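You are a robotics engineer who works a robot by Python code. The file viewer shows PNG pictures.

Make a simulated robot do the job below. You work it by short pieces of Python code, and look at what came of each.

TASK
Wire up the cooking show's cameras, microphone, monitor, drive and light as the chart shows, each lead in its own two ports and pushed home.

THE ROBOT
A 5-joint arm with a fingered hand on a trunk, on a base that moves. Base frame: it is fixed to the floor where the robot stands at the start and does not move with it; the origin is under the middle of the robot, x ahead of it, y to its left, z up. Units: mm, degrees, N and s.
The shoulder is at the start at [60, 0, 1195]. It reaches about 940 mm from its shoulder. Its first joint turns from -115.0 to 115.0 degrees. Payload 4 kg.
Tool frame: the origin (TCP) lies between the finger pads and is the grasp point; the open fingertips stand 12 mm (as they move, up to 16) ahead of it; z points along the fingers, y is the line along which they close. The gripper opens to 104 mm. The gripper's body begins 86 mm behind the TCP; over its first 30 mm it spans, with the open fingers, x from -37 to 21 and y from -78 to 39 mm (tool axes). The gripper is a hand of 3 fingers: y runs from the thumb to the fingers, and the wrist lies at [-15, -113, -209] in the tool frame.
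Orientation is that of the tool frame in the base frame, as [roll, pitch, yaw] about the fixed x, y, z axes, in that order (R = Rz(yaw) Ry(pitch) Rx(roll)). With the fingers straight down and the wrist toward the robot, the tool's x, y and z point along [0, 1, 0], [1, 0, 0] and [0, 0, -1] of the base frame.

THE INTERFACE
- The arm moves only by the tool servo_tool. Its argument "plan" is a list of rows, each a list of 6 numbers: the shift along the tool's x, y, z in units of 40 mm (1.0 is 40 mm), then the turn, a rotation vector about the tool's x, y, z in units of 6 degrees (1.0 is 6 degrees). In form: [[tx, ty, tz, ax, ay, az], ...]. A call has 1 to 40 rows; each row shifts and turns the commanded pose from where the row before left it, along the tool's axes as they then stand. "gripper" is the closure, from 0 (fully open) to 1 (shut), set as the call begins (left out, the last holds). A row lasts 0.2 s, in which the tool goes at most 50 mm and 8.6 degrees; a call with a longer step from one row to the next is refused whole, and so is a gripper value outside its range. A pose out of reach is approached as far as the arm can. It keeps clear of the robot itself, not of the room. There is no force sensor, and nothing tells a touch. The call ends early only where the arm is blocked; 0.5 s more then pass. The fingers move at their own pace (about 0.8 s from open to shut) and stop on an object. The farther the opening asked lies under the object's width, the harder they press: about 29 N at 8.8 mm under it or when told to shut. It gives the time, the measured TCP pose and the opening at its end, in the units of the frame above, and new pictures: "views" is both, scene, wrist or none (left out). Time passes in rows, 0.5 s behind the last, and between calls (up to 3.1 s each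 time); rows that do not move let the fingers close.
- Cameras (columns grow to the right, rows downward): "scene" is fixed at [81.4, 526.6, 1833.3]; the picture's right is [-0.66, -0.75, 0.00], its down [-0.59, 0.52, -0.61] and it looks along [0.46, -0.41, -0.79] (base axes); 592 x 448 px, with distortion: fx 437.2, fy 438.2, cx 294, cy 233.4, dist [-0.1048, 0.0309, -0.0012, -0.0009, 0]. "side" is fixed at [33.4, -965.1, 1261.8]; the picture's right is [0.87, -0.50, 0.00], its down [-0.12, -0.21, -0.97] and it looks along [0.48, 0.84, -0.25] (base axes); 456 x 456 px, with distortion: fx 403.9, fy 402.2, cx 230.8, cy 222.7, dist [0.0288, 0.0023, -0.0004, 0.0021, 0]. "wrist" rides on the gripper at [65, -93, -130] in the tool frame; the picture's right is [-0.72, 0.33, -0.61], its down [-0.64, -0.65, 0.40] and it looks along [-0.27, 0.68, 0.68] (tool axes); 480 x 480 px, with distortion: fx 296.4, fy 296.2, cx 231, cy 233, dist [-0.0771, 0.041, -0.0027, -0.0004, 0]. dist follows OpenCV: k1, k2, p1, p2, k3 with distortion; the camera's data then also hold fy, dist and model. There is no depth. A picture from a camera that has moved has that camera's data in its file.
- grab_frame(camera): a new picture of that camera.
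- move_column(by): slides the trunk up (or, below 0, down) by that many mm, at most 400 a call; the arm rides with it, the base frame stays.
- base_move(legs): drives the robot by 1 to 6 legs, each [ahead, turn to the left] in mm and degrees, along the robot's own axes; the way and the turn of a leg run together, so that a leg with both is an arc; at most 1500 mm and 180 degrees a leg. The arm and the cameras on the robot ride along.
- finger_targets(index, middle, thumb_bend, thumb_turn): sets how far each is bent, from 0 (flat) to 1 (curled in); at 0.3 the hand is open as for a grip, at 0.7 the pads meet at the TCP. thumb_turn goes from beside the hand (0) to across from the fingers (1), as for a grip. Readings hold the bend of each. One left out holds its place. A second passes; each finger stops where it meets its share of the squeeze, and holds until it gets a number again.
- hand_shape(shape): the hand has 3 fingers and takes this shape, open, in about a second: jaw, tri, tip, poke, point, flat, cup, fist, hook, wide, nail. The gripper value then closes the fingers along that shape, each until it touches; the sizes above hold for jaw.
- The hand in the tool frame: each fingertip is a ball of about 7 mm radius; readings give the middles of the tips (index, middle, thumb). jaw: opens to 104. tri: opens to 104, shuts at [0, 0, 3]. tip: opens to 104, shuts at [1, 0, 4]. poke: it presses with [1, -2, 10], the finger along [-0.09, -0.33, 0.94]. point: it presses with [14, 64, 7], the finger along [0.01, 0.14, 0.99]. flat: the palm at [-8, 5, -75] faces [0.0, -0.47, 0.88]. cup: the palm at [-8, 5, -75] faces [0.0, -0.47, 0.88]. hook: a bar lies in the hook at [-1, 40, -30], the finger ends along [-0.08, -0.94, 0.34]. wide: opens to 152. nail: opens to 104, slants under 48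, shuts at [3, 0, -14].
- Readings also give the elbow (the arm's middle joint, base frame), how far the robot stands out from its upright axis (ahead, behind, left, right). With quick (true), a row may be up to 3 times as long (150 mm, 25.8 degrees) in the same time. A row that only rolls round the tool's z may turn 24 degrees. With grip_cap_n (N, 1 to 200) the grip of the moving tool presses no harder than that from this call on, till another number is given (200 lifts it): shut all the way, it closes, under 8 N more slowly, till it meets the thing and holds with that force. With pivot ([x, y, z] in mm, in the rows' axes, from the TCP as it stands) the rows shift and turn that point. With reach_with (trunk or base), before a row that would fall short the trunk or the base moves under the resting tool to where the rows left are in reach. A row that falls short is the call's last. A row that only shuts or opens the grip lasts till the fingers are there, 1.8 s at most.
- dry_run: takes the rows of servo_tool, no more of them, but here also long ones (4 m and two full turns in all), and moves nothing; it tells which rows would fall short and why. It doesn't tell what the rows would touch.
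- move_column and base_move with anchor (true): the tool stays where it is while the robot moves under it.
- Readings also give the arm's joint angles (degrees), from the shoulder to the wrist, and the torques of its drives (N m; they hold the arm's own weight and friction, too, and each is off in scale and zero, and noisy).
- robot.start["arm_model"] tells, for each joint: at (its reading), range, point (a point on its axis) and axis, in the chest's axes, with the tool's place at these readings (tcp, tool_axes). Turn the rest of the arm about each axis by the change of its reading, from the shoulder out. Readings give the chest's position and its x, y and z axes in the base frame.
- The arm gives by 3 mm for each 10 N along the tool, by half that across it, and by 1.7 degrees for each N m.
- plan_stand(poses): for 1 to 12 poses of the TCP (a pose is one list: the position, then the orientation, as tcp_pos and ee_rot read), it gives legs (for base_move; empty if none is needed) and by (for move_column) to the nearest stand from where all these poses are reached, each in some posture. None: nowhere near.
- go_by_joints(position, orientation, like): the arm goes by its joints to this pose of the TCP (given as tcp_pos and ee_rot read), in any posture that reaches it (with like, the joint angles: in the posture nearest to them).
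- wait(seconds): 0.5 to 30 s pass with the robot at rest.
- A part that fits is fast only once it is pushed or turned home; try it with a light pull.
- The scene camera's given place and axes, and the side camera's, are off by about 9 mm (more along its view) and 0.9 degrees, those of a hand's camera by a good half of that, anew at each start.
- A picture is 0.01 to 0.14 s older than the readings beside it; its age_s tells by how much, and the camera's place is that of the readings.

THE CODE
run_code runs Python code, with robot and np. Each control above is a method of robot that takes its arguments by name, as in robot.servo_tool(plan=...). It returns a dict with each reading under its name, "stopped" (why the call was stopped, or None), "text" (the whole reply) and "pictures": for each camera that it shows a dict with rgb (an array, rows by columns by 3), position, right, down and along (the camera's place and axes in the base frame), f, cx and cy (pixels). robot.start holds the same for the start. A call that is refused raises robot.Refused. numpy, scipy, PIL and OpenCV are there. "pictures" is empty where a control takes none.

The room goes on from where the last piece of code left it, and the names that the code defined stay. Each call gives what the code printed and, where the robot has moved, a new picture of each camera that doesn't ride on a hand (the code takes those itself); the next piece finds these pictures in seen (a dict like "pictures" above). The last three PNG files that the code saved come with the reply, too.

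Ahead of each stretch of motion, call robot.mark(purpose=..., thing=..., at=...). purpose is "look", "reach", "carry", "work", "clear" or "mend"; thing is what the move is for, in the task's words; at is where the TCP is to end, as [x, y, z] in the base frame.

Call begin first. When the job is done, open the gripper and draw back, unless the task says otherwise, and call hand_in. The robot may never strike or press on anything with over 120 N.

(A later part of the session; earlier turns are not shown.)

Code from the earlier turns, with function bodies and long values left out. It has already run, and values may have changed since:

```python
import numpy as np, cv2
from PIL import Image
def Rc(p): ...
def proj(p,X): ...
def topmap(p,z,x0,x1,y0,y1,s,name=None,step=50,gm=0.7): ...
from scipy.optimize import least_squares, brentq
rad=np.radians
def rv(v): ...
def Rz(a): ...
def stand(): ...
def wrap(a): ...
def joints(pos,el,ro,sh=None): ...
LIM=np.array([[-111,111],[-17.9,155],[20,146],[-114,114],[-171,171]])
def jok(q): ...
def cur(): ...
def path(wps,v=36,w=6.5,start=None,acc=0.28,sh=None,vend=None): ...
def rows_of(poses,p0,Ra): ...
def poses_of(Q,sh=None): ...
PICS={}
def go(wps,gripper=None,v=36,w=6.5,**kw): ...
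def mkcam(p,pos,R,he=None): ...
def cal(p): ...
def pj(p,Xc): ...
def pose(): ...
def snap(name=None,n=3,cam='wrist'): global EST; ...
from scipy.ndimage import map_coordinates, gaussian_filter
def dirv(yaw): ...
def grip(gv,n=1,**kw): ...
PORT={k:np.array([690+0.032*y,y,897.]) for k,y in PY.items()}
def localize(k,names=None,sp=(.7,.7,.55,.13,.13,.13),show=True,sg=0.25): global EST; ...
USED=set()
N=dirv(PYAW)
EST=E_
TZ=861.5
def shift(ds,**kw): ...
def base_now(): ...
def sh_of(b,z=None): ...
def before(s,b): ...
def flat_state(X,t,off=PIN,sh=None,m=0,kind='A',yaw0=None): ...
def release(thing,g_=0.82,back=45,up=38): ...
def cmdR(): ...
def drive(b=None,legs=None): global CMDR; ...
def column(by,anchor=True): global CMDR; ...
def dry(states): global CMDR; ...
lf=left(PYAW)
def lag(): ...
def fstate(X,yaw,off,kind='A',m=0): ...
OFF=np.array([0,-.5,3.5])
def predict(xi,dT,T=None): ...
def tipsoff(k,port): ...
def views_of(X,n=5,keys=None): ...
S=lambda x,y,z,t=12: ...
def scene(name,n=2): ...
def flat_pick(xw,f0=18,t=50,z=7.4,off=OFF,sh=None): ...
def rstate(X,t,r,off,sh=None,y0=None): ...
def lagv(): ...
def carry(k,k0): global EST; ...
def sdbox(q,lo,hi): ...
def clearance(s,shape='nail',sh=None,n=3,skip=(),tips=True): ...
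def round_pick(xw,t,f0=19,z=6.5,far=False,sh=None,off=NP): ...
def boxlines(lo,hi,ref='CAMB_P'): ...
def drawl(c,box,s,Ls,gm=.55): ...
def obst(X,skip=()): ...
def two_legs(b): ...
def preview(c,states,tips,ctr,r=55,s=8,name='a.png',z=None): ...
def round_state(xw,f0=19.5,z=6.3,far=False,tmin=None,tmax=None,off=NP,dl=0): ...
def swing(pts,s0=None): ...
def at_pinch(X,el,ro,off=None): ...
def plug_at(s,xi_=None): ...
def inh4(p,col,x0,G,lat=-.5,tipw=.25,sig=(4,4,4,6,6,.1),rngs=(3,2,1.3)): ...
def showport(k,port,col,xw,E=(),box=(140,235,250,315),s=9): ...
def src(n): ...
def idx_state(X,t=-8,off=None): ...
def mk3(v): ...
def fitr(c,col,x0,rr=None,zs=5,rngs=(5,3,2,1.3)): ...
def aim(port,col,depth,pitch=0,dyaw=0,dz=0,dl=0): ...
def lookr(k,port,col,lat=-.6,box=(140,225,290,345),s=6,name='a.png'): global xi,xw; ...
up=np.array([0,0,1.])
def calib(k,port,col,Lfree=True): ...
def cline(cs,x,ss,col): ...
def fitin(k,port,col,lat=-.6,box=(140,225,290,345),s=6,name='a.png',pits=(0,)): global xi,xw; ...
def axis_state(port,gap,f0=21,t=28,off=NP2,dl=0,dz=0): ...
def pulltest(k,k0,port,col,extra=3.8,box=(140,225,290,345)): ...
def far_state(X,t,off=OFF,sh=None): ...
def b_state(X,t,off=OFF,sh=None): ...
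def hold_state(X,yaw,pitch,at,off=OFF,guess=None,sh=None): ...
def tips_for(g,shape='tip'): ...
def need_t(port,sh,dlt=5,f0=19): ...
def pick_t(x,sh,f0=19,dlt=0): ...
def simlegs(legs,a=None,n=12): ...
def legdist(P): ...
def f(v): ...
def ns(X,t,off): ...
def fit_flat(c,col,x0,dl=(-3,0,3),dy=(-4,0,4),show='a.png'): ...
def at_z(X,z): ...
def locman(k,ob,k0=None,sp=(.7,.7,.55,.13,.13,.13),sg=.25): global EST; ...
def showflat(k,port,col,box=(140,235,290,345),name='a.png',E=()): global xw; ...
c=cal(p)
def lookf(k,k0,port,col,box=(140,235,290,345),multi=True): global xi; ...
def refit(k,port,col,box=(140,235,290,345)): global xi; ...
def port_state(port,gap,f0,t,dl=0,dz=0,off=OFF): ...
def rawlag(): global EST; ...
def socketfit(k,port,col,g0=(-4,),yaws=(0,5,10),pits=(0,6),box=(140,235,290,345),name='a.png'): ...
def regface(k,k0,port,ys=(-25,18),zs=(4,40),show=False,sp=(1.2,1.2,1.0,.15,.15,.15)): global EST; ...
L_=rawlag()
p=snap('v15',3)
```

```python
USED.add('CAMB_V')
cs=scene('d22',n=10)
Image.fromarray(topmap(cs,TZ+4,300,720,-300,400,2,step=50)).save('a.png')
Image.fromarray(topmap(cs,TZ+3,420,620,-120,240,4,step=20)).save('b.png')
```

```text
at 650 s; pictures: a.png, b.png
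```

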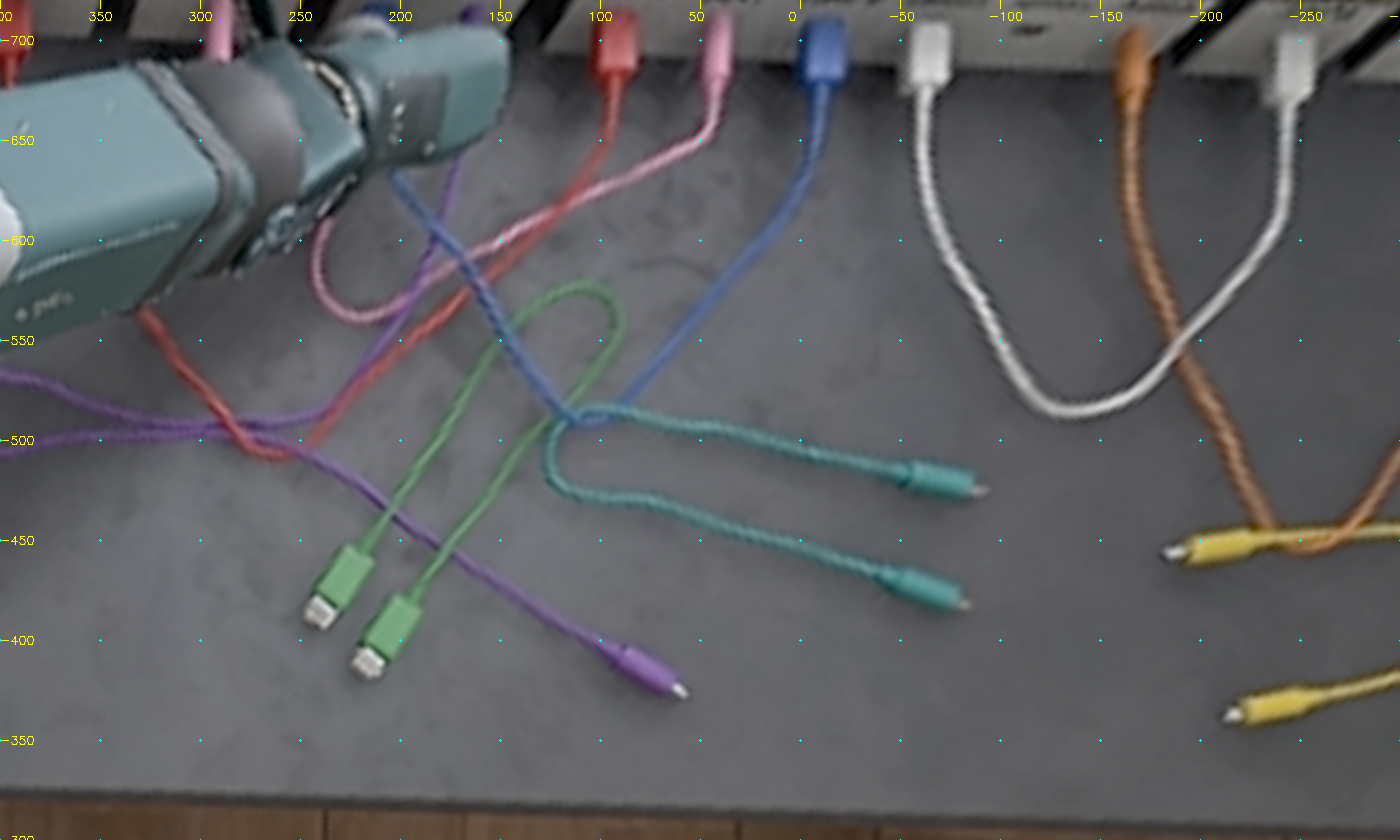

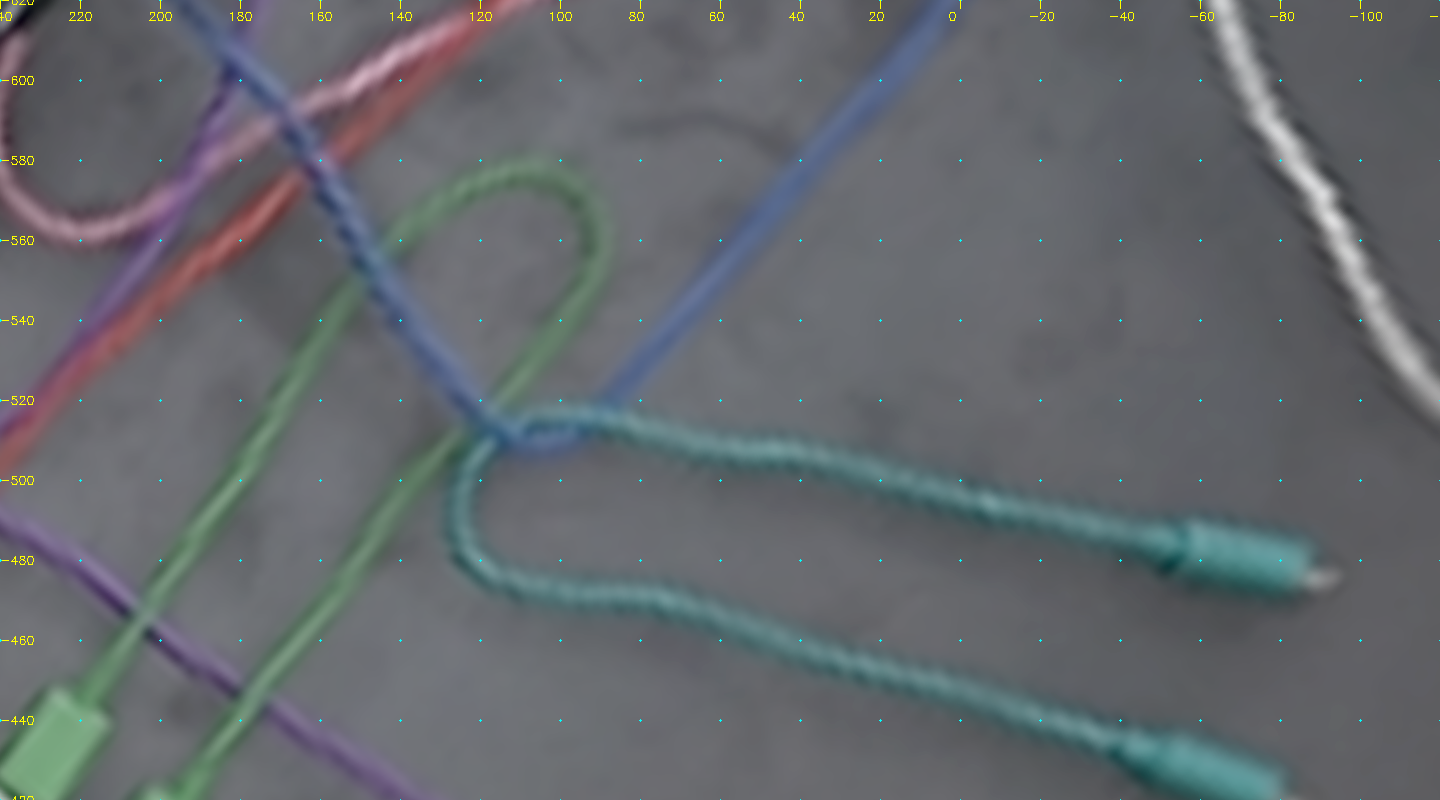

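```python
print(LIM)
for k in PICS:
    q=PICS[k]
    if 'tips' in q and k in ('t1','t2','t3','t6','v5','r4'): 
        cc=cal(q); print(k,np.ravel(proj(cc,np.array([400,215,TZ+6.]))).round(0))
XG2=np.r_[392,214,TZ+5.85,143,0,0]; XG1=np.r_[415,238,TZ+5.85,143,0,0]
for shp in ([55,196],[20,180],[0,150],[60,120]):
  for z in (1140,1240,1340):
    sh=np.r_[shp,z,-80.]; o=[]
    for t in (-25,-35):
        s,y=flat_state(XG2[:3]-dirv(143)*15+[0,0,3],t,off=OFF,sh=sh); j=joints(s[:3],s[3],s[4],sh); o.append((t,round(wrap(143-y)),j.round(0).tolist(),jok(j)))
    m=[]
    for dl in (-4,):
        try: r_=need_t('MON_V',sh,dlt=dl); m.append((r_[0],r_[1][-1]))
        except Exception as e: m.append(None)
    print(shp,z,o,m)
```

```text
[[-111.   111. ]
 [ -17.9  155. ]
 [  20.   146. ]
 [-114.   114. ]
 [-171.   171. ]]
r4 [308. 249.]
t1 [-1829.  1855.]
t2 [-20426.  22264.]
t3 [-16822.  18451.]
t6 [406. 327.]
v5 [600. 351.]
[55, 196] 1140 [(-25, 20, [-83.0, 27.0, 155.0, -46.0, -38.0, 224.0], False), (-35, 11, [-85.0, 32.0, 157.0, -58.0, -49.0, 211.0], False)] [(50.9, np.float64(590.0))]
[55, 196] 1240 [(-25, 20, [-83.0, 52.0, 146.0, -62.0, -38.0, 273.0], False), (-35, 11, [-85.0, 57.0, 147.0, -74.0, -49.0, 268.0], False)] [(50.9, np.float64(619.0))]
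[55, 196] 1340 [(-25, 20, [-83.0, 73.0, 133.0, -70.0, -38.0, 344.0], True), (-35, 11, [-85.0, 77.0, 133.0, -79.0, -49.0, 345.0], True)] [(50.9, np.float64(662.0))]
[20, 180] 1140 [(-25, 18, [-85.0, 28.0, 149.0, -41.0, -38.0, 259.0], False), (-35, 9, [-87.0, 32.0, 151.0, -52.0, -49.0, 244.0], False)] [(58.0, np.float64(601.0))]
[20, 180] 1240 [(-25, 18, [-85.0, 51.0, 141.0, -56.0, -38.0, 302.0], True), (-35, 9, [-87.0, 55.0, 142.0, -67.0, -49.0, 295.0], True)] [(58.0, np.float64(633.0))]
[20, 180] 1340 [(-25, 18, [-85.0, 71.0, 129.0, -63.0, -38.0, 368.0], True), (-35, 9, [-87.0, 75.0, 129.0, -73.0, -49.0, 366.0], True)] [(58.0, np.float64(678.0))]
[0, 150] 1140 [(-25, 14, [-89.0, 29.0, 145.0, -38.0, -38.0, 281.0], True), (-35, 5, [-90.0, 32.0, 148.0, -49.0, -49.0, 266.0], False)] [(68.5, np.float64(597.0))]
[0, 150] 1240 [(-25, 14, [-89.0, 51.0, 138.0, -52.0, -38.0, 321.0], True), (-35, 5, [-90.0, 54.0, 139.0, -63.0, -49.0, 313.0], True)] [(68.5, np.float64(635.0))]
[0, 150] 1340 [(-25, 14, [-89.0, 70.0, 126.0, -59.0, -38.0, 383.0], True), (-35, 5, [-90.0, 74.0, 126.0, -69.0, -49.0, 381.0], True)] [(68.5, np.float64(686.0))]
[60, 120] 1140 [(-25, 8, [-96.0, 27.0, 154.0, -45.0, -38.0, 229.0], False), (-35, -1, [-97.0, 32.0, 156.0, -57.0, -49.0, 216.0], False)] [(64.2, np.float64(534.0))]
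[60, 120] 1240 [(-25, 8, [-96.0, 52.0, 146.0, -61.0, -38.0, 277.0], True), (-35, -1, [-97.0, 57.0, 147.0, -73.0, -49.0, 272.0], False)] [(64.2, np.float64(573.0))]
[60, 120] 1340 [(-25, 8, [-96.0, 72.0, 133.0, -69.0, -38.0, 348.0], True), (-35, -1, [-97.0, 77.0, 132.0, -79.0, -49.0, 348.0], True)] [(64.2, np.float64(626.0))]
at 650 s; pictures: none, as the robot has not moved
```

```python
b=np.array([44,254,-78.]); a=base_now()
def mklegs(v): return [[40,-24],[float(v[0]),0],[110,float(v[1])],[170,float(b[2]-a[2]+24-v[1])]]
v=least_squares(lambda v:simlegs(mklegs(v))[-1][:2]-b[:2],[330,18]).x; legs=mklegs(v); P=simlegs(legs); print(legs,P[-1],legdist(P))
sh=sh_of(b,1340); print(sh)
hv,y=flat_state(np.array([408,203,TZ+75.]),-30,off=OFF,sh=sh); print(hv,y,joints(hv[:3],hv[3],hv[4],sh),clearance(hv,'tip',sh=sh))
sb=before(hv,b); shn=stand().copy(); shn[2]=1340; print(sb,joints(sb[:3],sb[3],sb[4],shn))
print(min(clearance(np.r_[q[:2]+(Rz(q[2]-a[2])@np.r_[sb[:2]-a[:2],0])[:2],sb[2:]],'tip',sh=sh_of(q,1340),n=1)[0] for q in P))
s0=cur(); zt=pose()[1][:,2]
Wc=[s0+np.r_[-zt*13-N*4,0,0],s0+np.r_[-zt*35-N*45,0,0]]
print([clearance(Wc[-1]+[0,0,z,0,0],'tip',n=1)[0] for z in (0,50,100,150,200)])
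Q=path([np.r_[520,520,TZ+200,42,10],sb],start=Wc[-1]+[0,0,200,0,0],v=46,w=8,sh=shn); print(len(Q),all(jok(joints(s[:3],s[3],s[4],shn)) for s in Q),min(clearance(s,'tip',sh=shn,n=1)[0] for s in Q))
```

```text
[[40, -24], [330.4486907457138, 0], [110, 29.67559822316589], [170, 1.60929404488785]] [ 44. 254. -78.] 350.6453861887824
[  56.47  195.31 1340.    -78.  ]
[407.34 204.7  939.53  43.76 -43.82] 127.30429193484555 [-81.73  61.88 142.31 -70.43 -43.82 295.11] [(67, 'idxtip', 'table'), (68, 'thtip', 'table'), (76, 'idxDIP', 'table')]
[487.75 785.52 939.53  43.76 -43.82] [-81.73  61.88 142.31 -70.43 -43.82 295.11]
(67, 'idxtip', 'table')
[(46, 'idxtip', 'CAMB_V'), (65, 'idxtip', 'lensB'), (63, 'idxtip', 'lensB'), (71, 'idxtip', 'lensB'), (102, 'idxtip', 'lensB')]
22 True (67, 'idxtip', 'table')
at 650 s; pictures: none, as the robot has not moved
```

```python
W=release('blue lead',0.745,back=45,up=35); go(W,v=24)
robot.mark(purpose='reach',thing='green lead',at=[float(v) for v in hv[:3]])
column(200,anchor=False)
go([np.r_[520,520,TZ+200,42,10],sb],v=46,w=8)
r=drive(legs=legs)
p=snap('w1',3); localize('w1'); c=cal(p)
Image.fromarray(topmap(c,TZ+6,330,500,130,300,5,step=10)).save('a.png')
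Image.fromarray(p['rgb'].astype(np.uint8)).resize((960,960),Image.LANCZOS).save('b.png')
```

```text
t=653.2 n=7 tcp=[605.5 224.5 922.5] err=[ 0.71  0.32 -1.08] rot=[-0.22  0.02  0.14] w=26.6 tips=[-0.2, 19.8, 4.0],[0.1, -20.7, 3.0] q=[-30.6, 55.4, 0.0, 80.1, 0.0, -7.6, 54.4] tq=[-0.29, -22.31, 0.03, -7.11, -0.05, -0.81, 0.02]
column 656.2 [ 138.44  821.2  1336.    -85.37] tcp [605.6, 224.5, 1123.0]
DRY: would fall short: row 13, 14, 15, 16, 17, 18, 19, 20, 21 (row 13: the arm would meet the robot's body; short by 5.0 mm and 1.0 degrees; the last pose is in reach with the trunk moved by 50.0 mm; with reach_with the robot looks for a place from which the rows are in reach)
fingertips at the last pose, as now bent (base frame): [[505.0, 794.0, 936.0], [475.0, 799.0, 985.0], [470.0, 774.0, 937.0]]
Traceback (most recent call last):
  File "code345", line 4, in <module>
    go([np.r_[520,520,TZ+200,42,10],sb],v=46,w=8)
    ~~^^^^^^^^^^^^^^^^^^^^^^^^^^^^^^^^^^^^^^^^^^^
  File "code9", line 27, in go
    return send(poses_of(Q),gripper,**kw)
  File "code128", line 12, in send
    if not t.startswith('every row'): print('DRY:',t); raise RuntimeError('not in reach')
                                                       ^^^^^^^^^^^^^^^^^^^^^^^^^^^^^^^^^^
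RuntimeError: not in reach
at 656 s; pictures: scene, side
```

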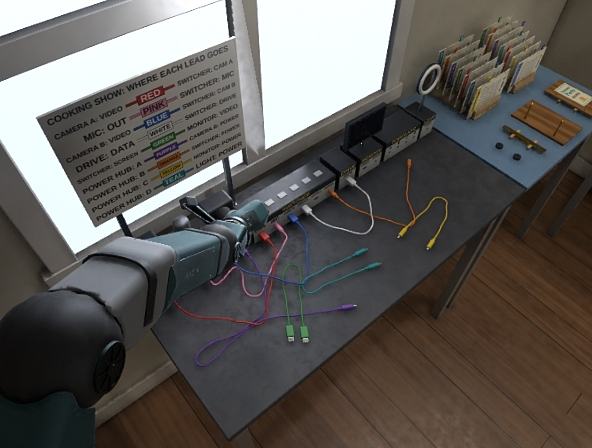

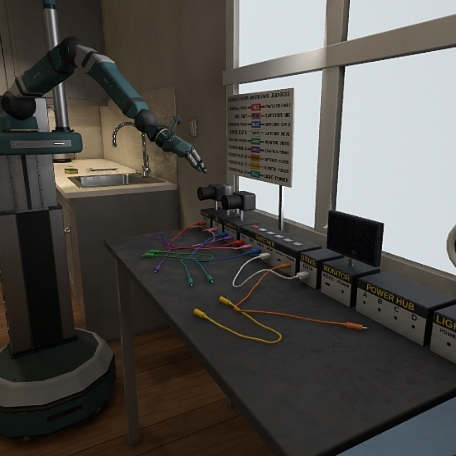

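```python
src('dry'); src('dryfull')
def test_rel(s,b,dz=0):
    """would state s be in reach from base b with the trunk dz higher than now?"""
    x=before(s,b); x[2]-=dz
    Q=path([x],v=140,w=24); p0,Ra=pose(); rows=rows_of(poses_of(Q),p0,cmdR()); t=robot.dry_run(plan=rows[:40])['text']; return t[:t.find('fingertips')][:150]
for b_ in ([44,254,-78.],[30,254,-78.],[10,250,-70.]):
  for dz in (0,40,80):
    sh=sh_of(b_,stand()[2]+dz)
    for z,t in ((9,-33),(60,-30)):
        s,y=flat_state(np.array([404,205,TZ+z]),t,off=OFF,sh=sh); print(b_,dz,z,joints(s[:3],s[3],s[4],sh).round(0),test_rel(s,b_,dz))
    print('   MON_V',need_t('MON_V',sh,dlt=-4)[:2])
```

```text
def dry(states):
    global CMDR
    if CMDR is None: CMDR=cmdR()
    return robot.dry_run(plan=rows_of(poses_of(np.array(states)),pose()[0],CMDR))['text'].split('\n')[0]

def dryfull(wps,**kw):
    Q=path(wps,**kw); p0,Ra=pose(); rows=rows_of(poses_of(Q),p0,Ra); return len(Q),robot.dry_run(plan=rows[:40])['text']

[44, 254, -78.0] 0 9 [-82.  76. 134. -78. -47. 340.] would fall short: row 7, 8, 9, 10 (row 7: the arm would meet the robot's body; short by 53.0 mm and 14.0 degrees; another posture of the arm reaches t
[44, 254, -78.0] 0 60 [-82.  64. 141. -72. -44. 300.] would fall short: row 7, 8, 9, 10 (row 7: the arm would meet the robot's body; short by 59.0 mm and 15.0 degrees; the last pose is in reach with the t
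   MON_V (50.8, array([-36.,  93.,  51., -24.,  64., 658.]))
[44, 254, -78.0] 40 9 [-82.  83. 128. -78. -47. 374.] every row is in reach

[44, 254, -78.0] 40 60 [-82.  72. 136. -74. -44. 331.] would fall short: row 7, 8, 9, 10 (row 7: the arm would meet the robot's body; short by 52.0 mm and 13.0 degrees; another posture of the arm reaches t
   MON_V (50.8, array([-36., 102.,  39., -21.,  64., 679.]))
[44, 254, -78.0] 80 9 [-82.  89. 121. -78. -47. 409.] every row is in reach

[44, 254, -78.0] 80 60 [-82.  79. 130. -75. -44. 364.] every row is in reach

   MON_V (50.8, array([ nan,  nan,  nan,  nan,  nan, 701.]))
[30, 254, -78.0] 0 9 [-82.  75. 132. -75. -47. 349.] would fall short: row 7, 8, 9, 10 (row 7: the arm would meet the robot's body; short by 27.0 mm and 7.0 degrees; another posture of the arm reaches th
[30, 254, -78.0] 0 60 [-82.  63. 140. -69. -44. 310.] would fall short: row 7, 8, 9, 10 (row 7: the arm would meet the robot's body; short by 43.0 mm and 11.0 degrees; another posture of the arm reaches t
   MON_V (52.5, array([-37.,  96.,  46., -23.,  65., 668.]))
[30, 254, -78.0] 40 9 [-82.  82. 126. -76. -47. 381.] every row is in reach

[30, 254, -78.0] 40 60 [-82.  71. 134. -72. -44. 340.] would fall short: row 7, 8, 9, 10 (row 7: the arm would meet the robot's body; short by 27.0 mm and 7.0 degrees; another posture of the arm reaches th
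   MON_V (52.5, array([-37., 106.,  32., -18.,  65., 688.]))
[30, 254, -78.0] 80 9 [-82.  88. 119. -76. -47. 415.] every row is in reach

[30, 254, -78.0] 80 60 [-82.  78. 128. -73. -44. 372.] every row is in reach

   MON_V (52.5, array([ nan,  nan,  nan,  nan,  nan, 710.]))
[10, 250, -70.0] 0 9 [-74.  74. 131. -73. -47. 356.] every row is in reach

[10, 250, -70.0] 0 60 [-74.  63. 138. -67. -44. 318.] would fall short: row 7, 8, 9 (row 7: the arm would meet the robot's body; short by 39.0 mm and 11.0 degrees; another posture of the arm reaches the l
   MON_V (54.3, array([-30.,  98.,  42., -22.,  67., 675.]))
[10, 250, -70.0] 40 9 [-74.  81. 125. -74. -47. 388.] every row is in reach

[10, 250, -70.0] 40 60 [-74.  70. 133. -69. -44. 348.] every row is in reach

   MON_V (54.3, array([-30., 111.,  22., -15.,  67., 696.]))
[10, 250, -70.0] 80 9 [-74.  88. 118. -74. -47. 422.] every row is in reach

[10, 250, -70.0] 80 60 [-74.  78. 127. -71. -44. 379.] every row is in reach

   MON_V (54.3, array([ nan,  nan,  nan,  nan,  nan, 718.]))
at 656 s; pictures: scene, side
```

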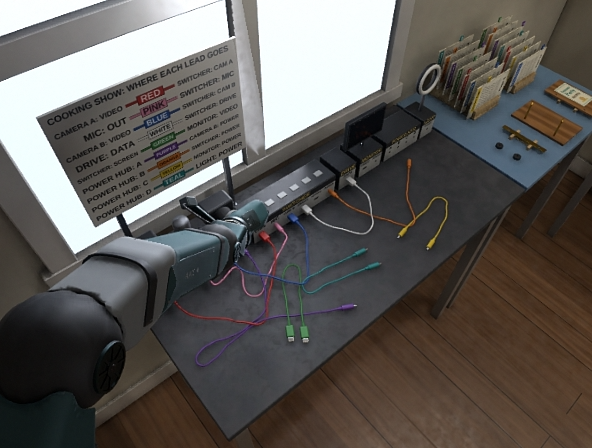

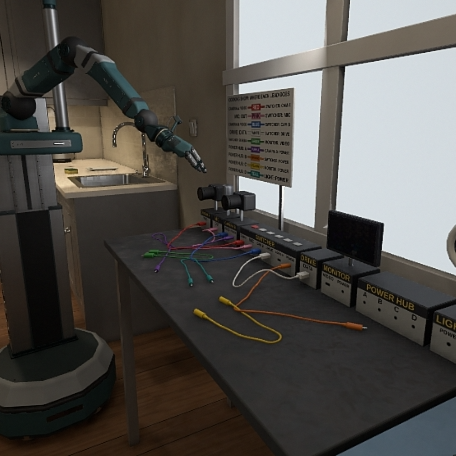

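```python
column(85,anchor=False)
sh=sh_of(b); hv,y=flat_state(np.array([408,203,TZ+62.]),-30,off=OFF,sh=sh); sb=before(hv,b)
go([np.r_[525,520,TZ+215,42,10],sb],v=46,w=8)
r=drive(legs=legs)
p=snap('w1',3); localize('w1'); c=cal(p)
Image.fromarray(topmap(c,TZ+6,330,500,130,300,5,step=10)).save('a.png')
Image.fromarray(p['rgb'].astype(np.uint8)).resize((960,960),Image.LANCZOS).save('b.png')
```

```text
column 657.8 [ 139.54  820.6  1422.99  -85.37] tcp [605.8, 225.1, 1207.3]
DRY: would fall short: row 15, 16, 17, 18, 19, 20, 21, 22 (row 15: the arm would meet the robot's body; short by 18.0 mm and 5.0 degrees; another posture of the arm reaches the last pose; with reach_with the robot looks for a place from which the rows are in reach)
fingertips at the last pose, as now bent (base frame): [[506.0, 793.0, 924.0], [476.0, 798.0, 973.0], [471.0, 773.0, 925.0]]
Traceback (most recent call last):
  File "code347", line 3, in <module>
    go([np.r_[525,520,TZ+215,42,10],sb],v=46,w=8)
    ~~^^^^^^^^^^^^^^^^^^^^^^^^^^^^^^^^^^^^^^^^^^^
  File "code9", line 27, in go
    return send(poses_of(Q),gripper,**kw)
  File "code128", line 12, in send
    if not t.startswith('every row'): print('DRY:',t); raise RuntimeError('not in reach')
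                                                       ^^^^^^^^^^^^^^^^^^^^^^^^^^^^^^^^^^
RuntimeError: not in reach
at 658 s; pictures: scene, side
```

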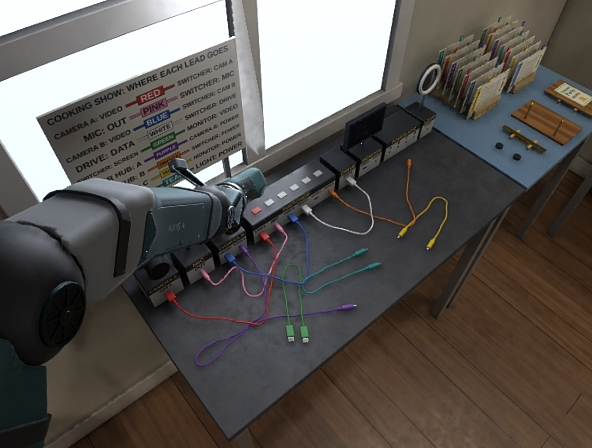

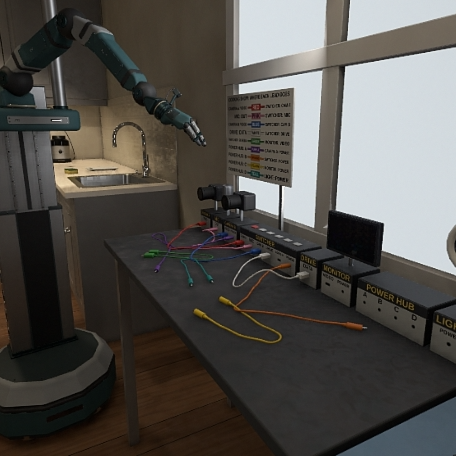

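```python
Wd=[np.r_[575,430,TZ+175,42,25],np.r_[555,680,TZ+85,44,-20],sb]
Q=path(Wd,v=46,w=8); print(len(Q),dry(Q),min(clearance(s,'tip',n=1)[0] for s in Q))
if dry(Q).startswith('every'):
    go(Wd,v=46,w=8)
    r=drive(legs=legs)
    p=snap('w1',3); localize('w1'); c=cal(p)
    Image.fromarray(topmap(c,TZ+6,330,500,130,300,5,step=10)).save('a.png')
    Image.fromarray(p['rgb'].astype(np.uint8)).resize((960,960),Image.LANCZOS).save('b.png')
```

```text
22 every row is in reach (54, 'idxtip', 'table')
t=662.7 n=22 tcp=[487.8 784.5 927. ] err=[-0.91 -0.39  0.47] rot=[-0.09  0.15  0.07] w=26.6 tips=[-0.2, 19.8, 4.0],[0.1, -20.7, 3.0] q=[-81.7, 79.8, 0.0, 128.3, 0.0, -74.4, -43.9] tq=[-0.05, -16.05, 0.05, 2.1, -0.01, -0.8, 0.19]
base 668.9 [ 37.3  253.2  -78.57] shoulder [  49.19  194.39 1422.53  -78.57] tcp [400.2, 201.0, 926.6]
loc w1 [ 0.11  0.05  0.17 -0.05 -0.05  0.03] ['SW_SCREEN'] max px 0.06
at 669 s; pictures: scene, side, a.png, b.png
```

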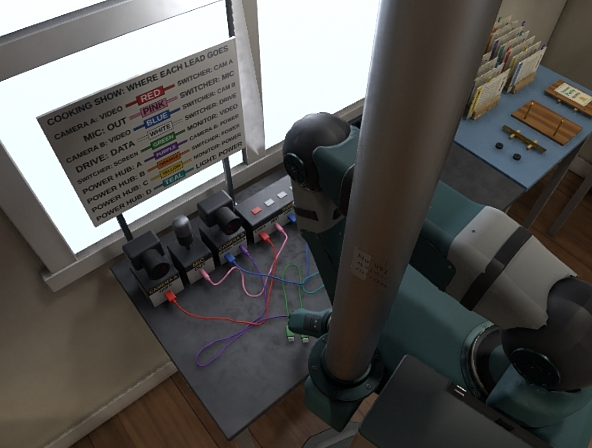

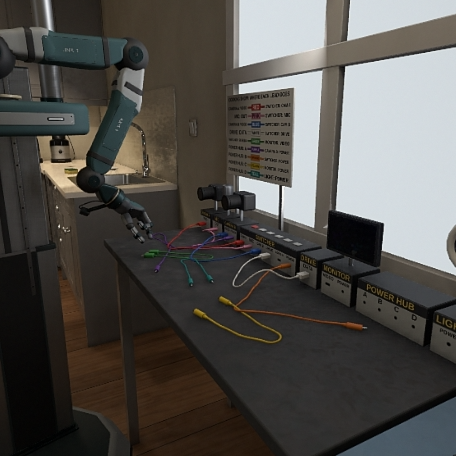

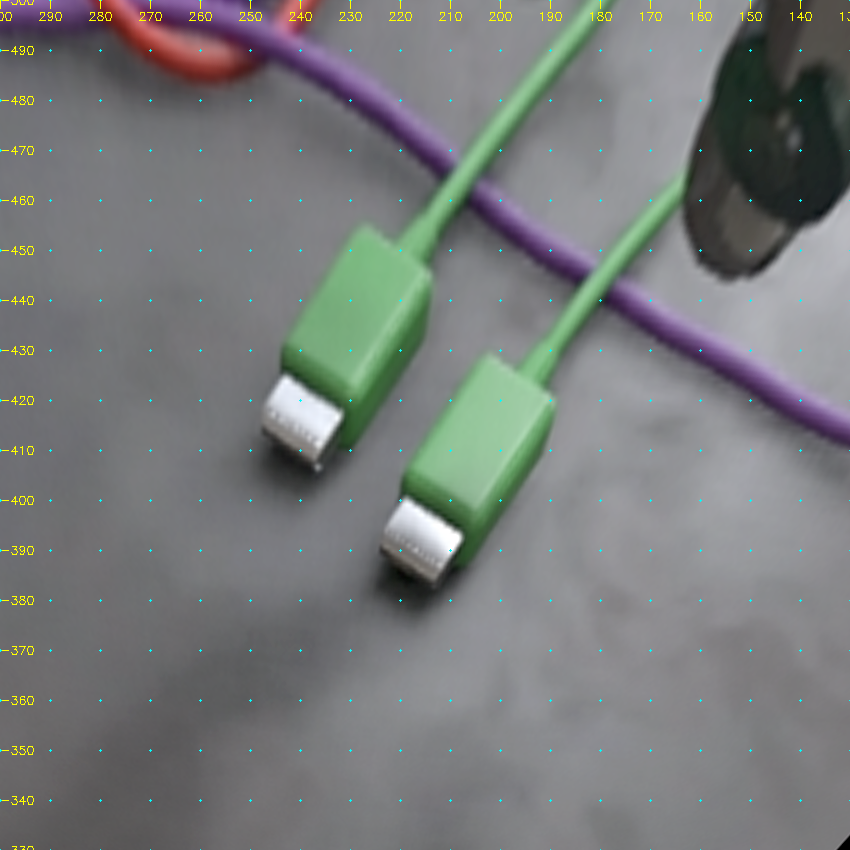

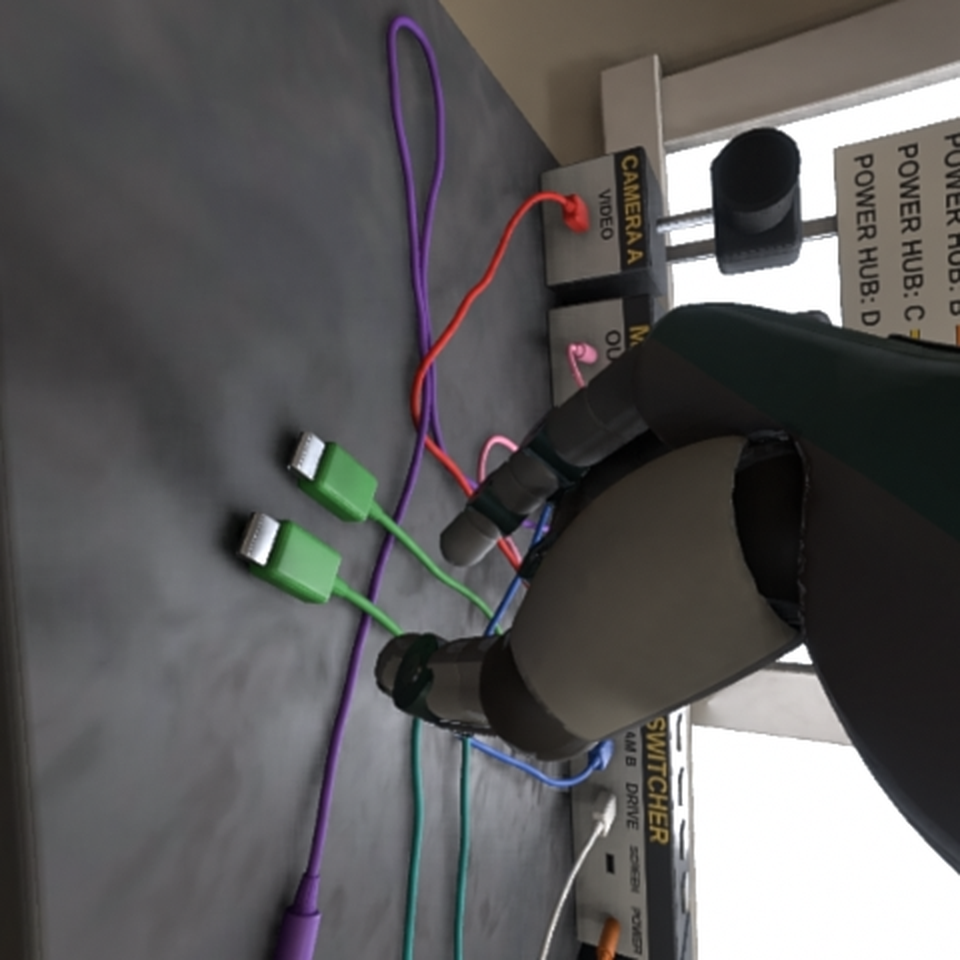

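```python
c=cal(PICS['w1'])
XG1=fit_flat(c,'green',[418,236,146],dl=(-2,0,2),show='b.png'); XG2=fit_flat(c,'green',[394,212.5,147],dl=(-2,0,2),show=None)
print((XG1[:3]-XG2[:3])@Rz(XG2[3]))
for t in (-30,-35,-40):
    X=XG2[:3]-dirv(XG2[3])*16; X[2]=TZ+9
    s,y=flat_state(X,t,off=OFF); print(t,y,joints(s[:3],s[3],s[4]),clearance(s,'tip',tips=False),dry(path([s],v=40,w=8)))
s,y=flat_state(X,-36,off=OFF)
preview(c,[s],[[0,19,4],[0,-20,3]],X,r=50,s=8,name='a.png',z=TZ+9)
```

```text
plug [419.24 237.07 867.35 146.96   0.     0.  ] [0.15] tips [-12.56  23.24  55.51   2.12  60.99  56.24] tipline yaw 125.7
plug [395.05 213.38 867.35 146.32   0.     0.  ] [0.13] tips [-19.8  -10.03  55.51  -5.55  27.89  56.24] tipline yaw 125.7
[ -6.99 -33.13   0.  ]
-30 127.6111914461526 [-82.61  88.28 118.6  -73.11 -43.82 418.66] [(16, 'thIP', 'table'), (28, 'idxPIP', 'table'), (29, 'midPIP', 'table')] every row is in reach
-35 131.8903116556725 [-83.18  90.41 118.11 -77.66 -49.33 421.03] [(15, 'thIP', 'table'), (26, 'idxPIP', 'table'), (28, 'midPIP', 'table')] every row is in reach
-40 135.5716607243003 [-83.67  92.81 117.31 -82.39 -54.36 424.94] [(14, 'thIP', 'table'), (24, 'idxPIP', 'table'), (27, 'midPIP', 'table')] every row is in reach
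at 669 s; pictures: scene, side, b.png, a.png
```

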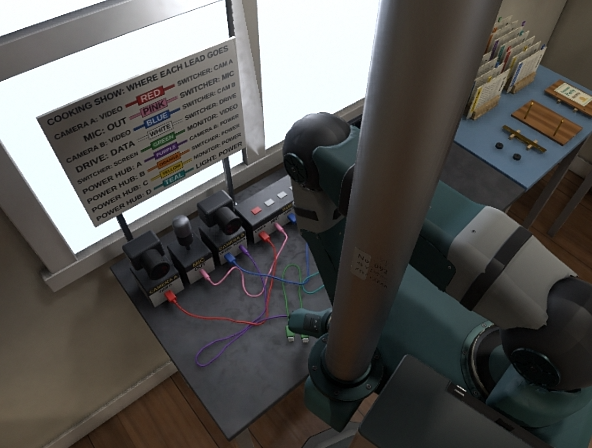

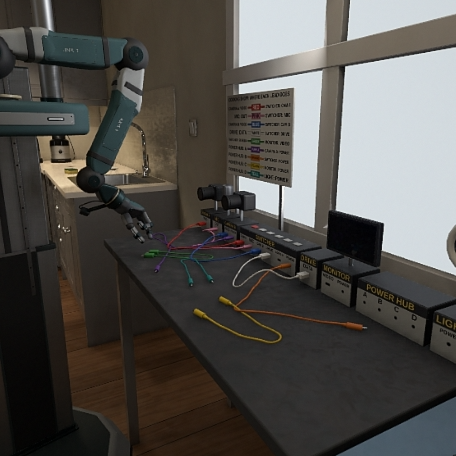

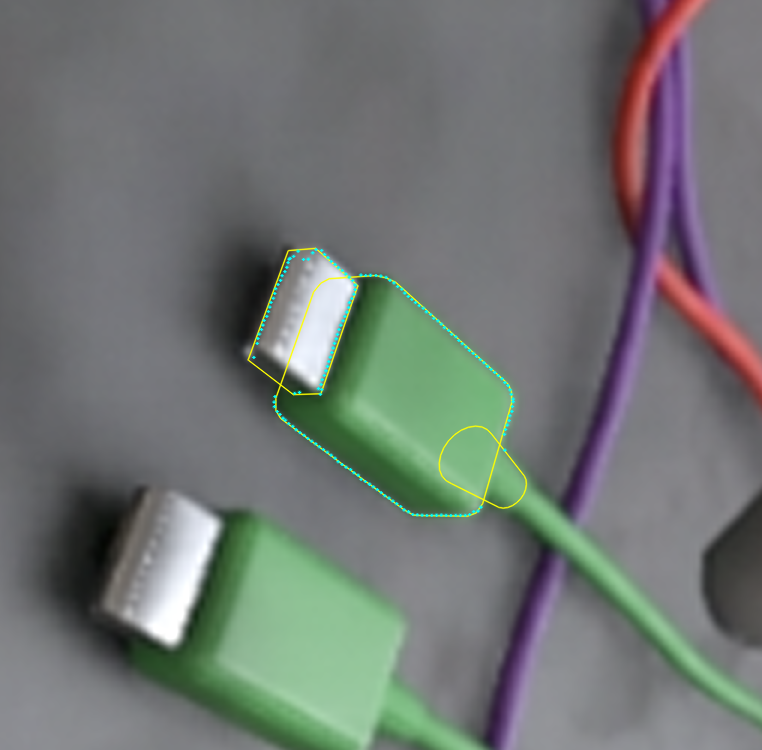

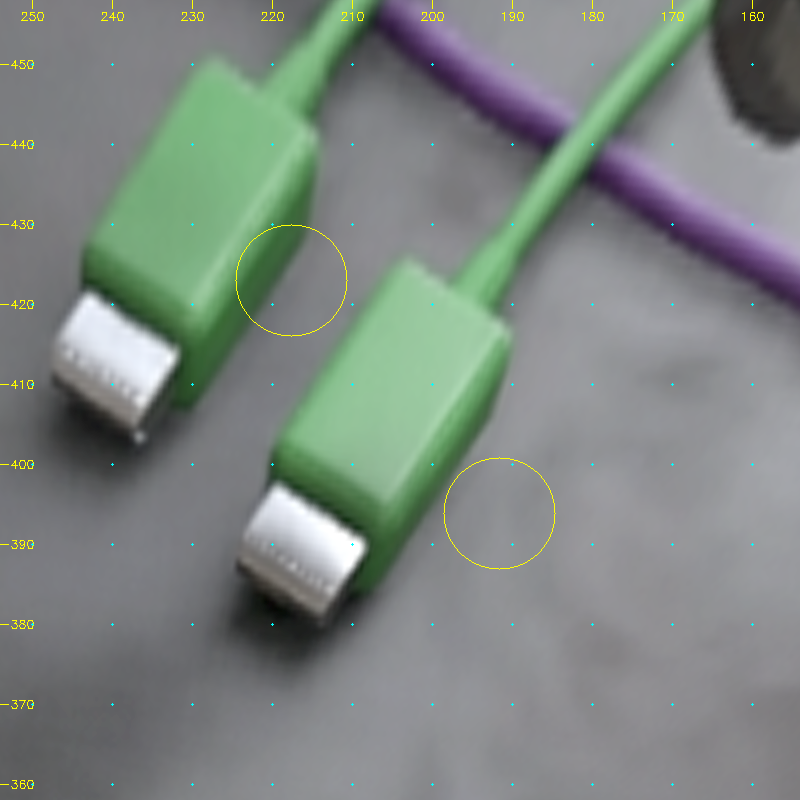

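```python
import inspect
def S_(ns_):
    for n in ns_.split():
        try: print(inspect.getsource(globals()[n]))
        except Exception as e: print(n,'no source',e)
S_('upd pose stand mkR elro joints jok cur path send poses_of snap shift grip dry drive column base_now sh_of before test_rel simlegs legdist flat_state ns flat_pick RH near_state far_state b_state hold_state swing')
```

```text
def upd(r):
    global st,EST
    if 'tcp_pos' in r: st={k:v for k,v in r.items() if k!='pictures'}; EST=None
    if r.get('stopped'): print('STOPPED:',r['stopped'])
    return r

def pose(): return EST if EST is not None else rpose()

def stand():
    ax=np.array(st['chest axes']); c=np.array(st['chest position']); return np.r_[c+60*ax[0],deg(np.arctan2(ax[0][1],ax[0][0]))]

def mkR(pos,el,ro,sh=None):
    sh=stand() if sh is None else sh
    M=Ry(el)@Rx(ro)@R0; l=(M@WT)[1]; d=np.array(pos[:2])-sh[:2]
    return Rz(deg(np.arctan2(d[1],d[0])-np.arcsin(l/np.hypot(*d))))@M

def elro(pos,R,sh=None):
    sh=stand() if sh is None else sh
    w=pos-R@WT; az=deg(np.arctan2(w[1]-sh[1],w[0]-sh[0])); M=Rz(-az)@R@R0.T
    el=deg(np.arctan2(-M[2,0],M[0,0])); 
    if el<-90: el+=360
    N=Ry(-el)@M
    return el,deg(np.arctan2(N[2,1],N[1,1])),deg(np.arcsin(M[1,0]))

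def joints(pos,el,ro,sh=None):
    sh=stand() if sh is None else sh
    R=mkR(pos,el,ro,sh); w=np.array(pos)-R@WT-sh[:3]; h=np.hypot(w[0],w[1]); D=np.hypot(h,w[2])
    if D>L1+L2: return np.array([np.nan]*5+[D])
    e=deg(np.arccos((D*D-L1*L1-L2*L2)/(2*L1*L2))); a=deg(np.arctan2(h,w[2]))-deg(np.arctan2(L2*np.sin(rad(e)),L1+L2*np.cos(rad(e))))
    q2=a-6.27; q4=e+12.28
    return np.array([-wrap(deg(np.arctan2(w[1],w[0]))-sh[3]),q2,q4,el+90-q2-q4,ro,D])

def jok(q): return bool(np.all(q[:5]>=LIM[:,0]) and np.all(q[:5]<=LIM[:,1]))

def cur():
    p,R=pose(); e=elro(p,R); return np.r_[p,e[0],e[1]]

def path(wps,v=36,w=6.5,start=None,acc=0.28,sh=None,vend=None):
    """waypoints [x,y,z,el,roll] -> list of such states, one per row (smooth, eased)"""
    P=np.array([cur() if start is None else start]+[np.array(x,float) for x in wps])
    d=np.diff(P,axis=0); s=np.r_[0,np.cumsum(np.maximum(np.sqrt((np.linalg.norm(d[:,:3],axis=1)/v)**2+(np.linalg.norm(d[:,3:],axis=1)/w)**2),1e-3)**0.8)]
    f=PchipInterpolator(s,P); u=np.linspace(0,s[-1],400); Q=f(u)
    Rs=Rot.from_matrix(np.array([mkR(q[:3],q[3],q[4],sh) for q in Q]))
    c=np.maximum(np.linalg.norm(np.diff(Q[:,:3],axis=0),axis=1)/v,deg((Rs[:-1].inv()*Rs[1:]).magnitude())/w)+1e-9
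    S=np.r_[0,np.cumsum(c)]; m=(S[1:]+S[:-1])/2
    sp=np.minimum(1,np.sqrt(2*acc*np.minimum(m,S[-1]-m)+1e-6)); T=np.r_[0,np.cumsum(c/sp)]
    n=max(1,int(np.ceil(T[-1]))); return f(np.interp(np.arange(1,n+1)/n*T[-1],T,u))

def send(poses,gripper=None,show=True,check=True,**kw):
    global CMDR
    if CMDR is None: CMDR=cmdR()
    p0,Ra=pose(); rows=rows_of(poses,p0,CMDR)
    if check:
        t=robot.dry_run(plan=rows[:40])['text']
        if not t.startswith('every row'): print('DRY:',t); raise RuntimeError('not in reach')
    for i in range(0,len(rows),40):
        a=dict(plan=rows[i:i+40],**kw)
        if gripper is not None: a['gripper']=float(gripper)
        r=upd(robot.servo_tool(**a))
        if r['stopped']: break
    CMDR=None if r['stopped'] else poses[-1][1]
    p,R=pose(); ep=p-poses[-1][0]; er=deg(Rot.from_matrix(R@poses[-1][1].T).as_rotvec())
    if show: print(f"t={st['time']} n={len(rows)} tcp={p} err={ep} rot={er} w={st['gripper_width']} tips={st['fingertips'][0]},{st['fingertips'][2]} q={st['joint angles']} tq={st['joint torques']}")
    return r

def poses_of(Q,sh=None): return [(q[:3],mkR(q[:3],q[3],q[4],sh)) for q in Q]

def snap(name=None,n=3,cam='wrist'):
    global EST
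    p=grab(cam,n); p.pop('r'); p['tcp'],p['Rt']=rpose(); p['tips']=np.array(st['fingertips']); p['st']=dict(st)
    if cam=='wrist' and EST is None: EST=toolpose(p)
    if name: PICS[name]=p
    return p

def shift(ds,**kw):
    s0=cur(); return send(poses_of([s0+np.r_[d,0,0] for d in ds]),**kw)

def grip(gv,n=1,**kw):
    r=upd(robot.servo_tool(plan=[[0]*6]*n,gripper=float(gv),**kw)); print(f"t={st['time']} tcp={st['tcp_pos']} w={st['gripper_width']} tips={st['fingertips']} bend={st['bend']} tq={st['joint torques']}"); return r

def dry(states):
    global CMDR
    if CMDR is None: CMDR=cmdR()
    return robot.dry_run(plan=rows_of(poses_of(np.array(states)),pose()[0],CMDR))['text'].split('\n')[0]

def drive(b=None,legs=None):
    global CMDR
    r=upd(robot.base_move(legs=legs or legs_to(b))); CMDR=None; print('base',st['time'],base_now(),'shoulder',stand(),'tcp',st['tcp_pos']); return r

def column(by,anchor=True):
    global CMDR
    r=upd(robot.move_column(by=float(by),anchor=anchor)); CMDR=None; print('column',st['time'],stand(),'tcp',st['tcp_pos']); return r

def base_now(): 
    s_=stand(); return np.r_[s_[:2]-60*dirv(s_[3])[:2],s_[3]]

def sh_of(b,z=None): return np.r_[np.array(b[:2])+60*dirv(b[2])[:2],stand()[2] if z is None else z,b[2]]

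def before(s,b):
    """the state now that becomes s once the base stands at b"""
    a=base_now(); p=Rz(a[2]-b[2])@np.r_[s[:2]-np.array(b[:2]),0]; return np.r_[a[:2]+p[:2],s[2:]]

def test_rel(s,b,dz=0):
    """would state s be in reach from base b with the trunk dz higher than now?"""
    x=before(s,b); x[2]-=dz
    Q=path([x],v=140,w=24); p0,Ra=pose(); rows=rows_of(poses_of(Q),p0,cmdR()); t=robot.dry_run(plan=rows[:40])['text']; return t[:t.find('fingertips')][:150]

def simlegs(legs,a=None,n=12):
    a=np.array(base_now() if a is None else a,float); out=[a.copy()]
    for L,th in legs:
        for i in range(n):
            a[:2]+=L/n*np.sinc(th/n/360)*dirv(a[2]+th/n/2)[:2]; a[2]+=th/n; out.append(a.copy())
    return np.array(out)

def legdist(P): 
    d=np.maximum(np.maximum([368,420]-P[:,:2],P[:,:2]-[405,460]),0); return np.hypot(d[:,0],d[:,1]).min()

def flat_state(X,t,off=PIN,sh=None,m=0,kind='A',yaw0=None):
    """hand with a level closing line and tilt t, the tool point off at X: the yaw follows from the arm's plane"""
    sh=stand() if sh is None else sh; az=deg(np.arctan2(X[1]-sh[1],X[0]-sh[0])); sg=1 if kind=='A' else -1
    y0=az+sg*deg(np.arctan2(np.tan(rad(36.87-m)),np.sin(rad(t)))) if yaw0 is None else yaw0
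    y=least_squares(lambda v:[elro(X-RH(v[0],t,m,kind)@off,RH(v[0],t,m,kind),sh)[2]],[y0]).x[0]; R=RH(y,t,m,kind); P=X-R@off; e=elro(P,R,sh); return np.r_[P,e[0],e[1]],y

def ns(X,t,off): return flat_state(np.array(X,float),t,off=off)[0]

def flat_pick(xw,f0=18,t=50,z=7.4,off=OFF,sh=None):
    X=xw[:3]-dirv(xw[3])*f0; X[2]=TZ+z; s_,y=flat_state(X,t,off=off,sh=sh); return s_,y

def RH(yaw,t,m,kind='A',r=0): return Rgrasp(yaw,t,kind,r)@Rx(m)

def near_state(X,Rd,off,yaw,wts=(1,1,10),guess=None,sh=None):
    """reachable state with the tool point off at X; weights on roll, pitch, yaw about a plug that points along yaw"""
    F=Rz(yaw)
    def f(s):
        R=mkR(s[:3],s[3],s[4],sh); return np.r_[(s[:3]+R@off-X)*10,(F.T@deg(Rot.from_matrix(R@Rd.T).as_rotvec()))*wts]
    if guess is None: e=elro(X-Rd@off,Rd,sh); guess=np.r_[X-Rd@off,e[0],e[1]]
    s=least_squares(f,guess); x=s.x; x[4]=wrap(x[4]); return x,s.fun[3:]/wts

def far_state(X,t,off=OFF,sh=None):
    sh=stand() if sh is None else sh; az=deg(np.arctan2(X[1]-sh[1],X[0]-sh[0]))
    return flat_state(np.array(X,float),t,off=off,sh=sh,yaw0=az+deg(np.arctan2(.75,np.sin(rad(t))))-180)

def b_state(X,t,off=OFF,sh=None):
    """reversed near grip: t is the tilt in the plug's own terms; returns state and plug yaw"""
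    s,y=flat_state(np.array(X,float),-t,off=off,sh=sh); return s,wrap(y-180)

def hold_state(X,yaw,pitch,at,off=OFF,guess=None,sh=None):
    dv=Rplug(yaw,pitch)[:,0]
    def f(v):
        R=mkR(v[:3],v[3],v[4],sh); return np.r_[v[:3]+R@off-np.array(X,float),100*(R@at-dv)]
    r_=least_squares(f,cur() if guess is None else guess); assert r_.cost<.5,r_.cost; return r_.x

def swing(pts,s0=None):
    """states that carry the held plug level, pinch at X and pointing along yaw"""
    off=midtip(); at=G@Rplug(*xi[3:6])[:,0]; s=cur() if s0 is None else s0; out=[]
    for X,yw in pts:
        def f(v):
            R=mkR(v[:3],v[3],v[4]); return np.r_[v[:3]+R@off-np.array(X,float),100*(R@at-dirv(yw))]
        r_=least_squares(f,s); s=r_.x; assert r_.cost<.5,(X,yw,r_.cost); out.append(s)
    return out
at 669 s; pictures: none, as the robot has not moved
```

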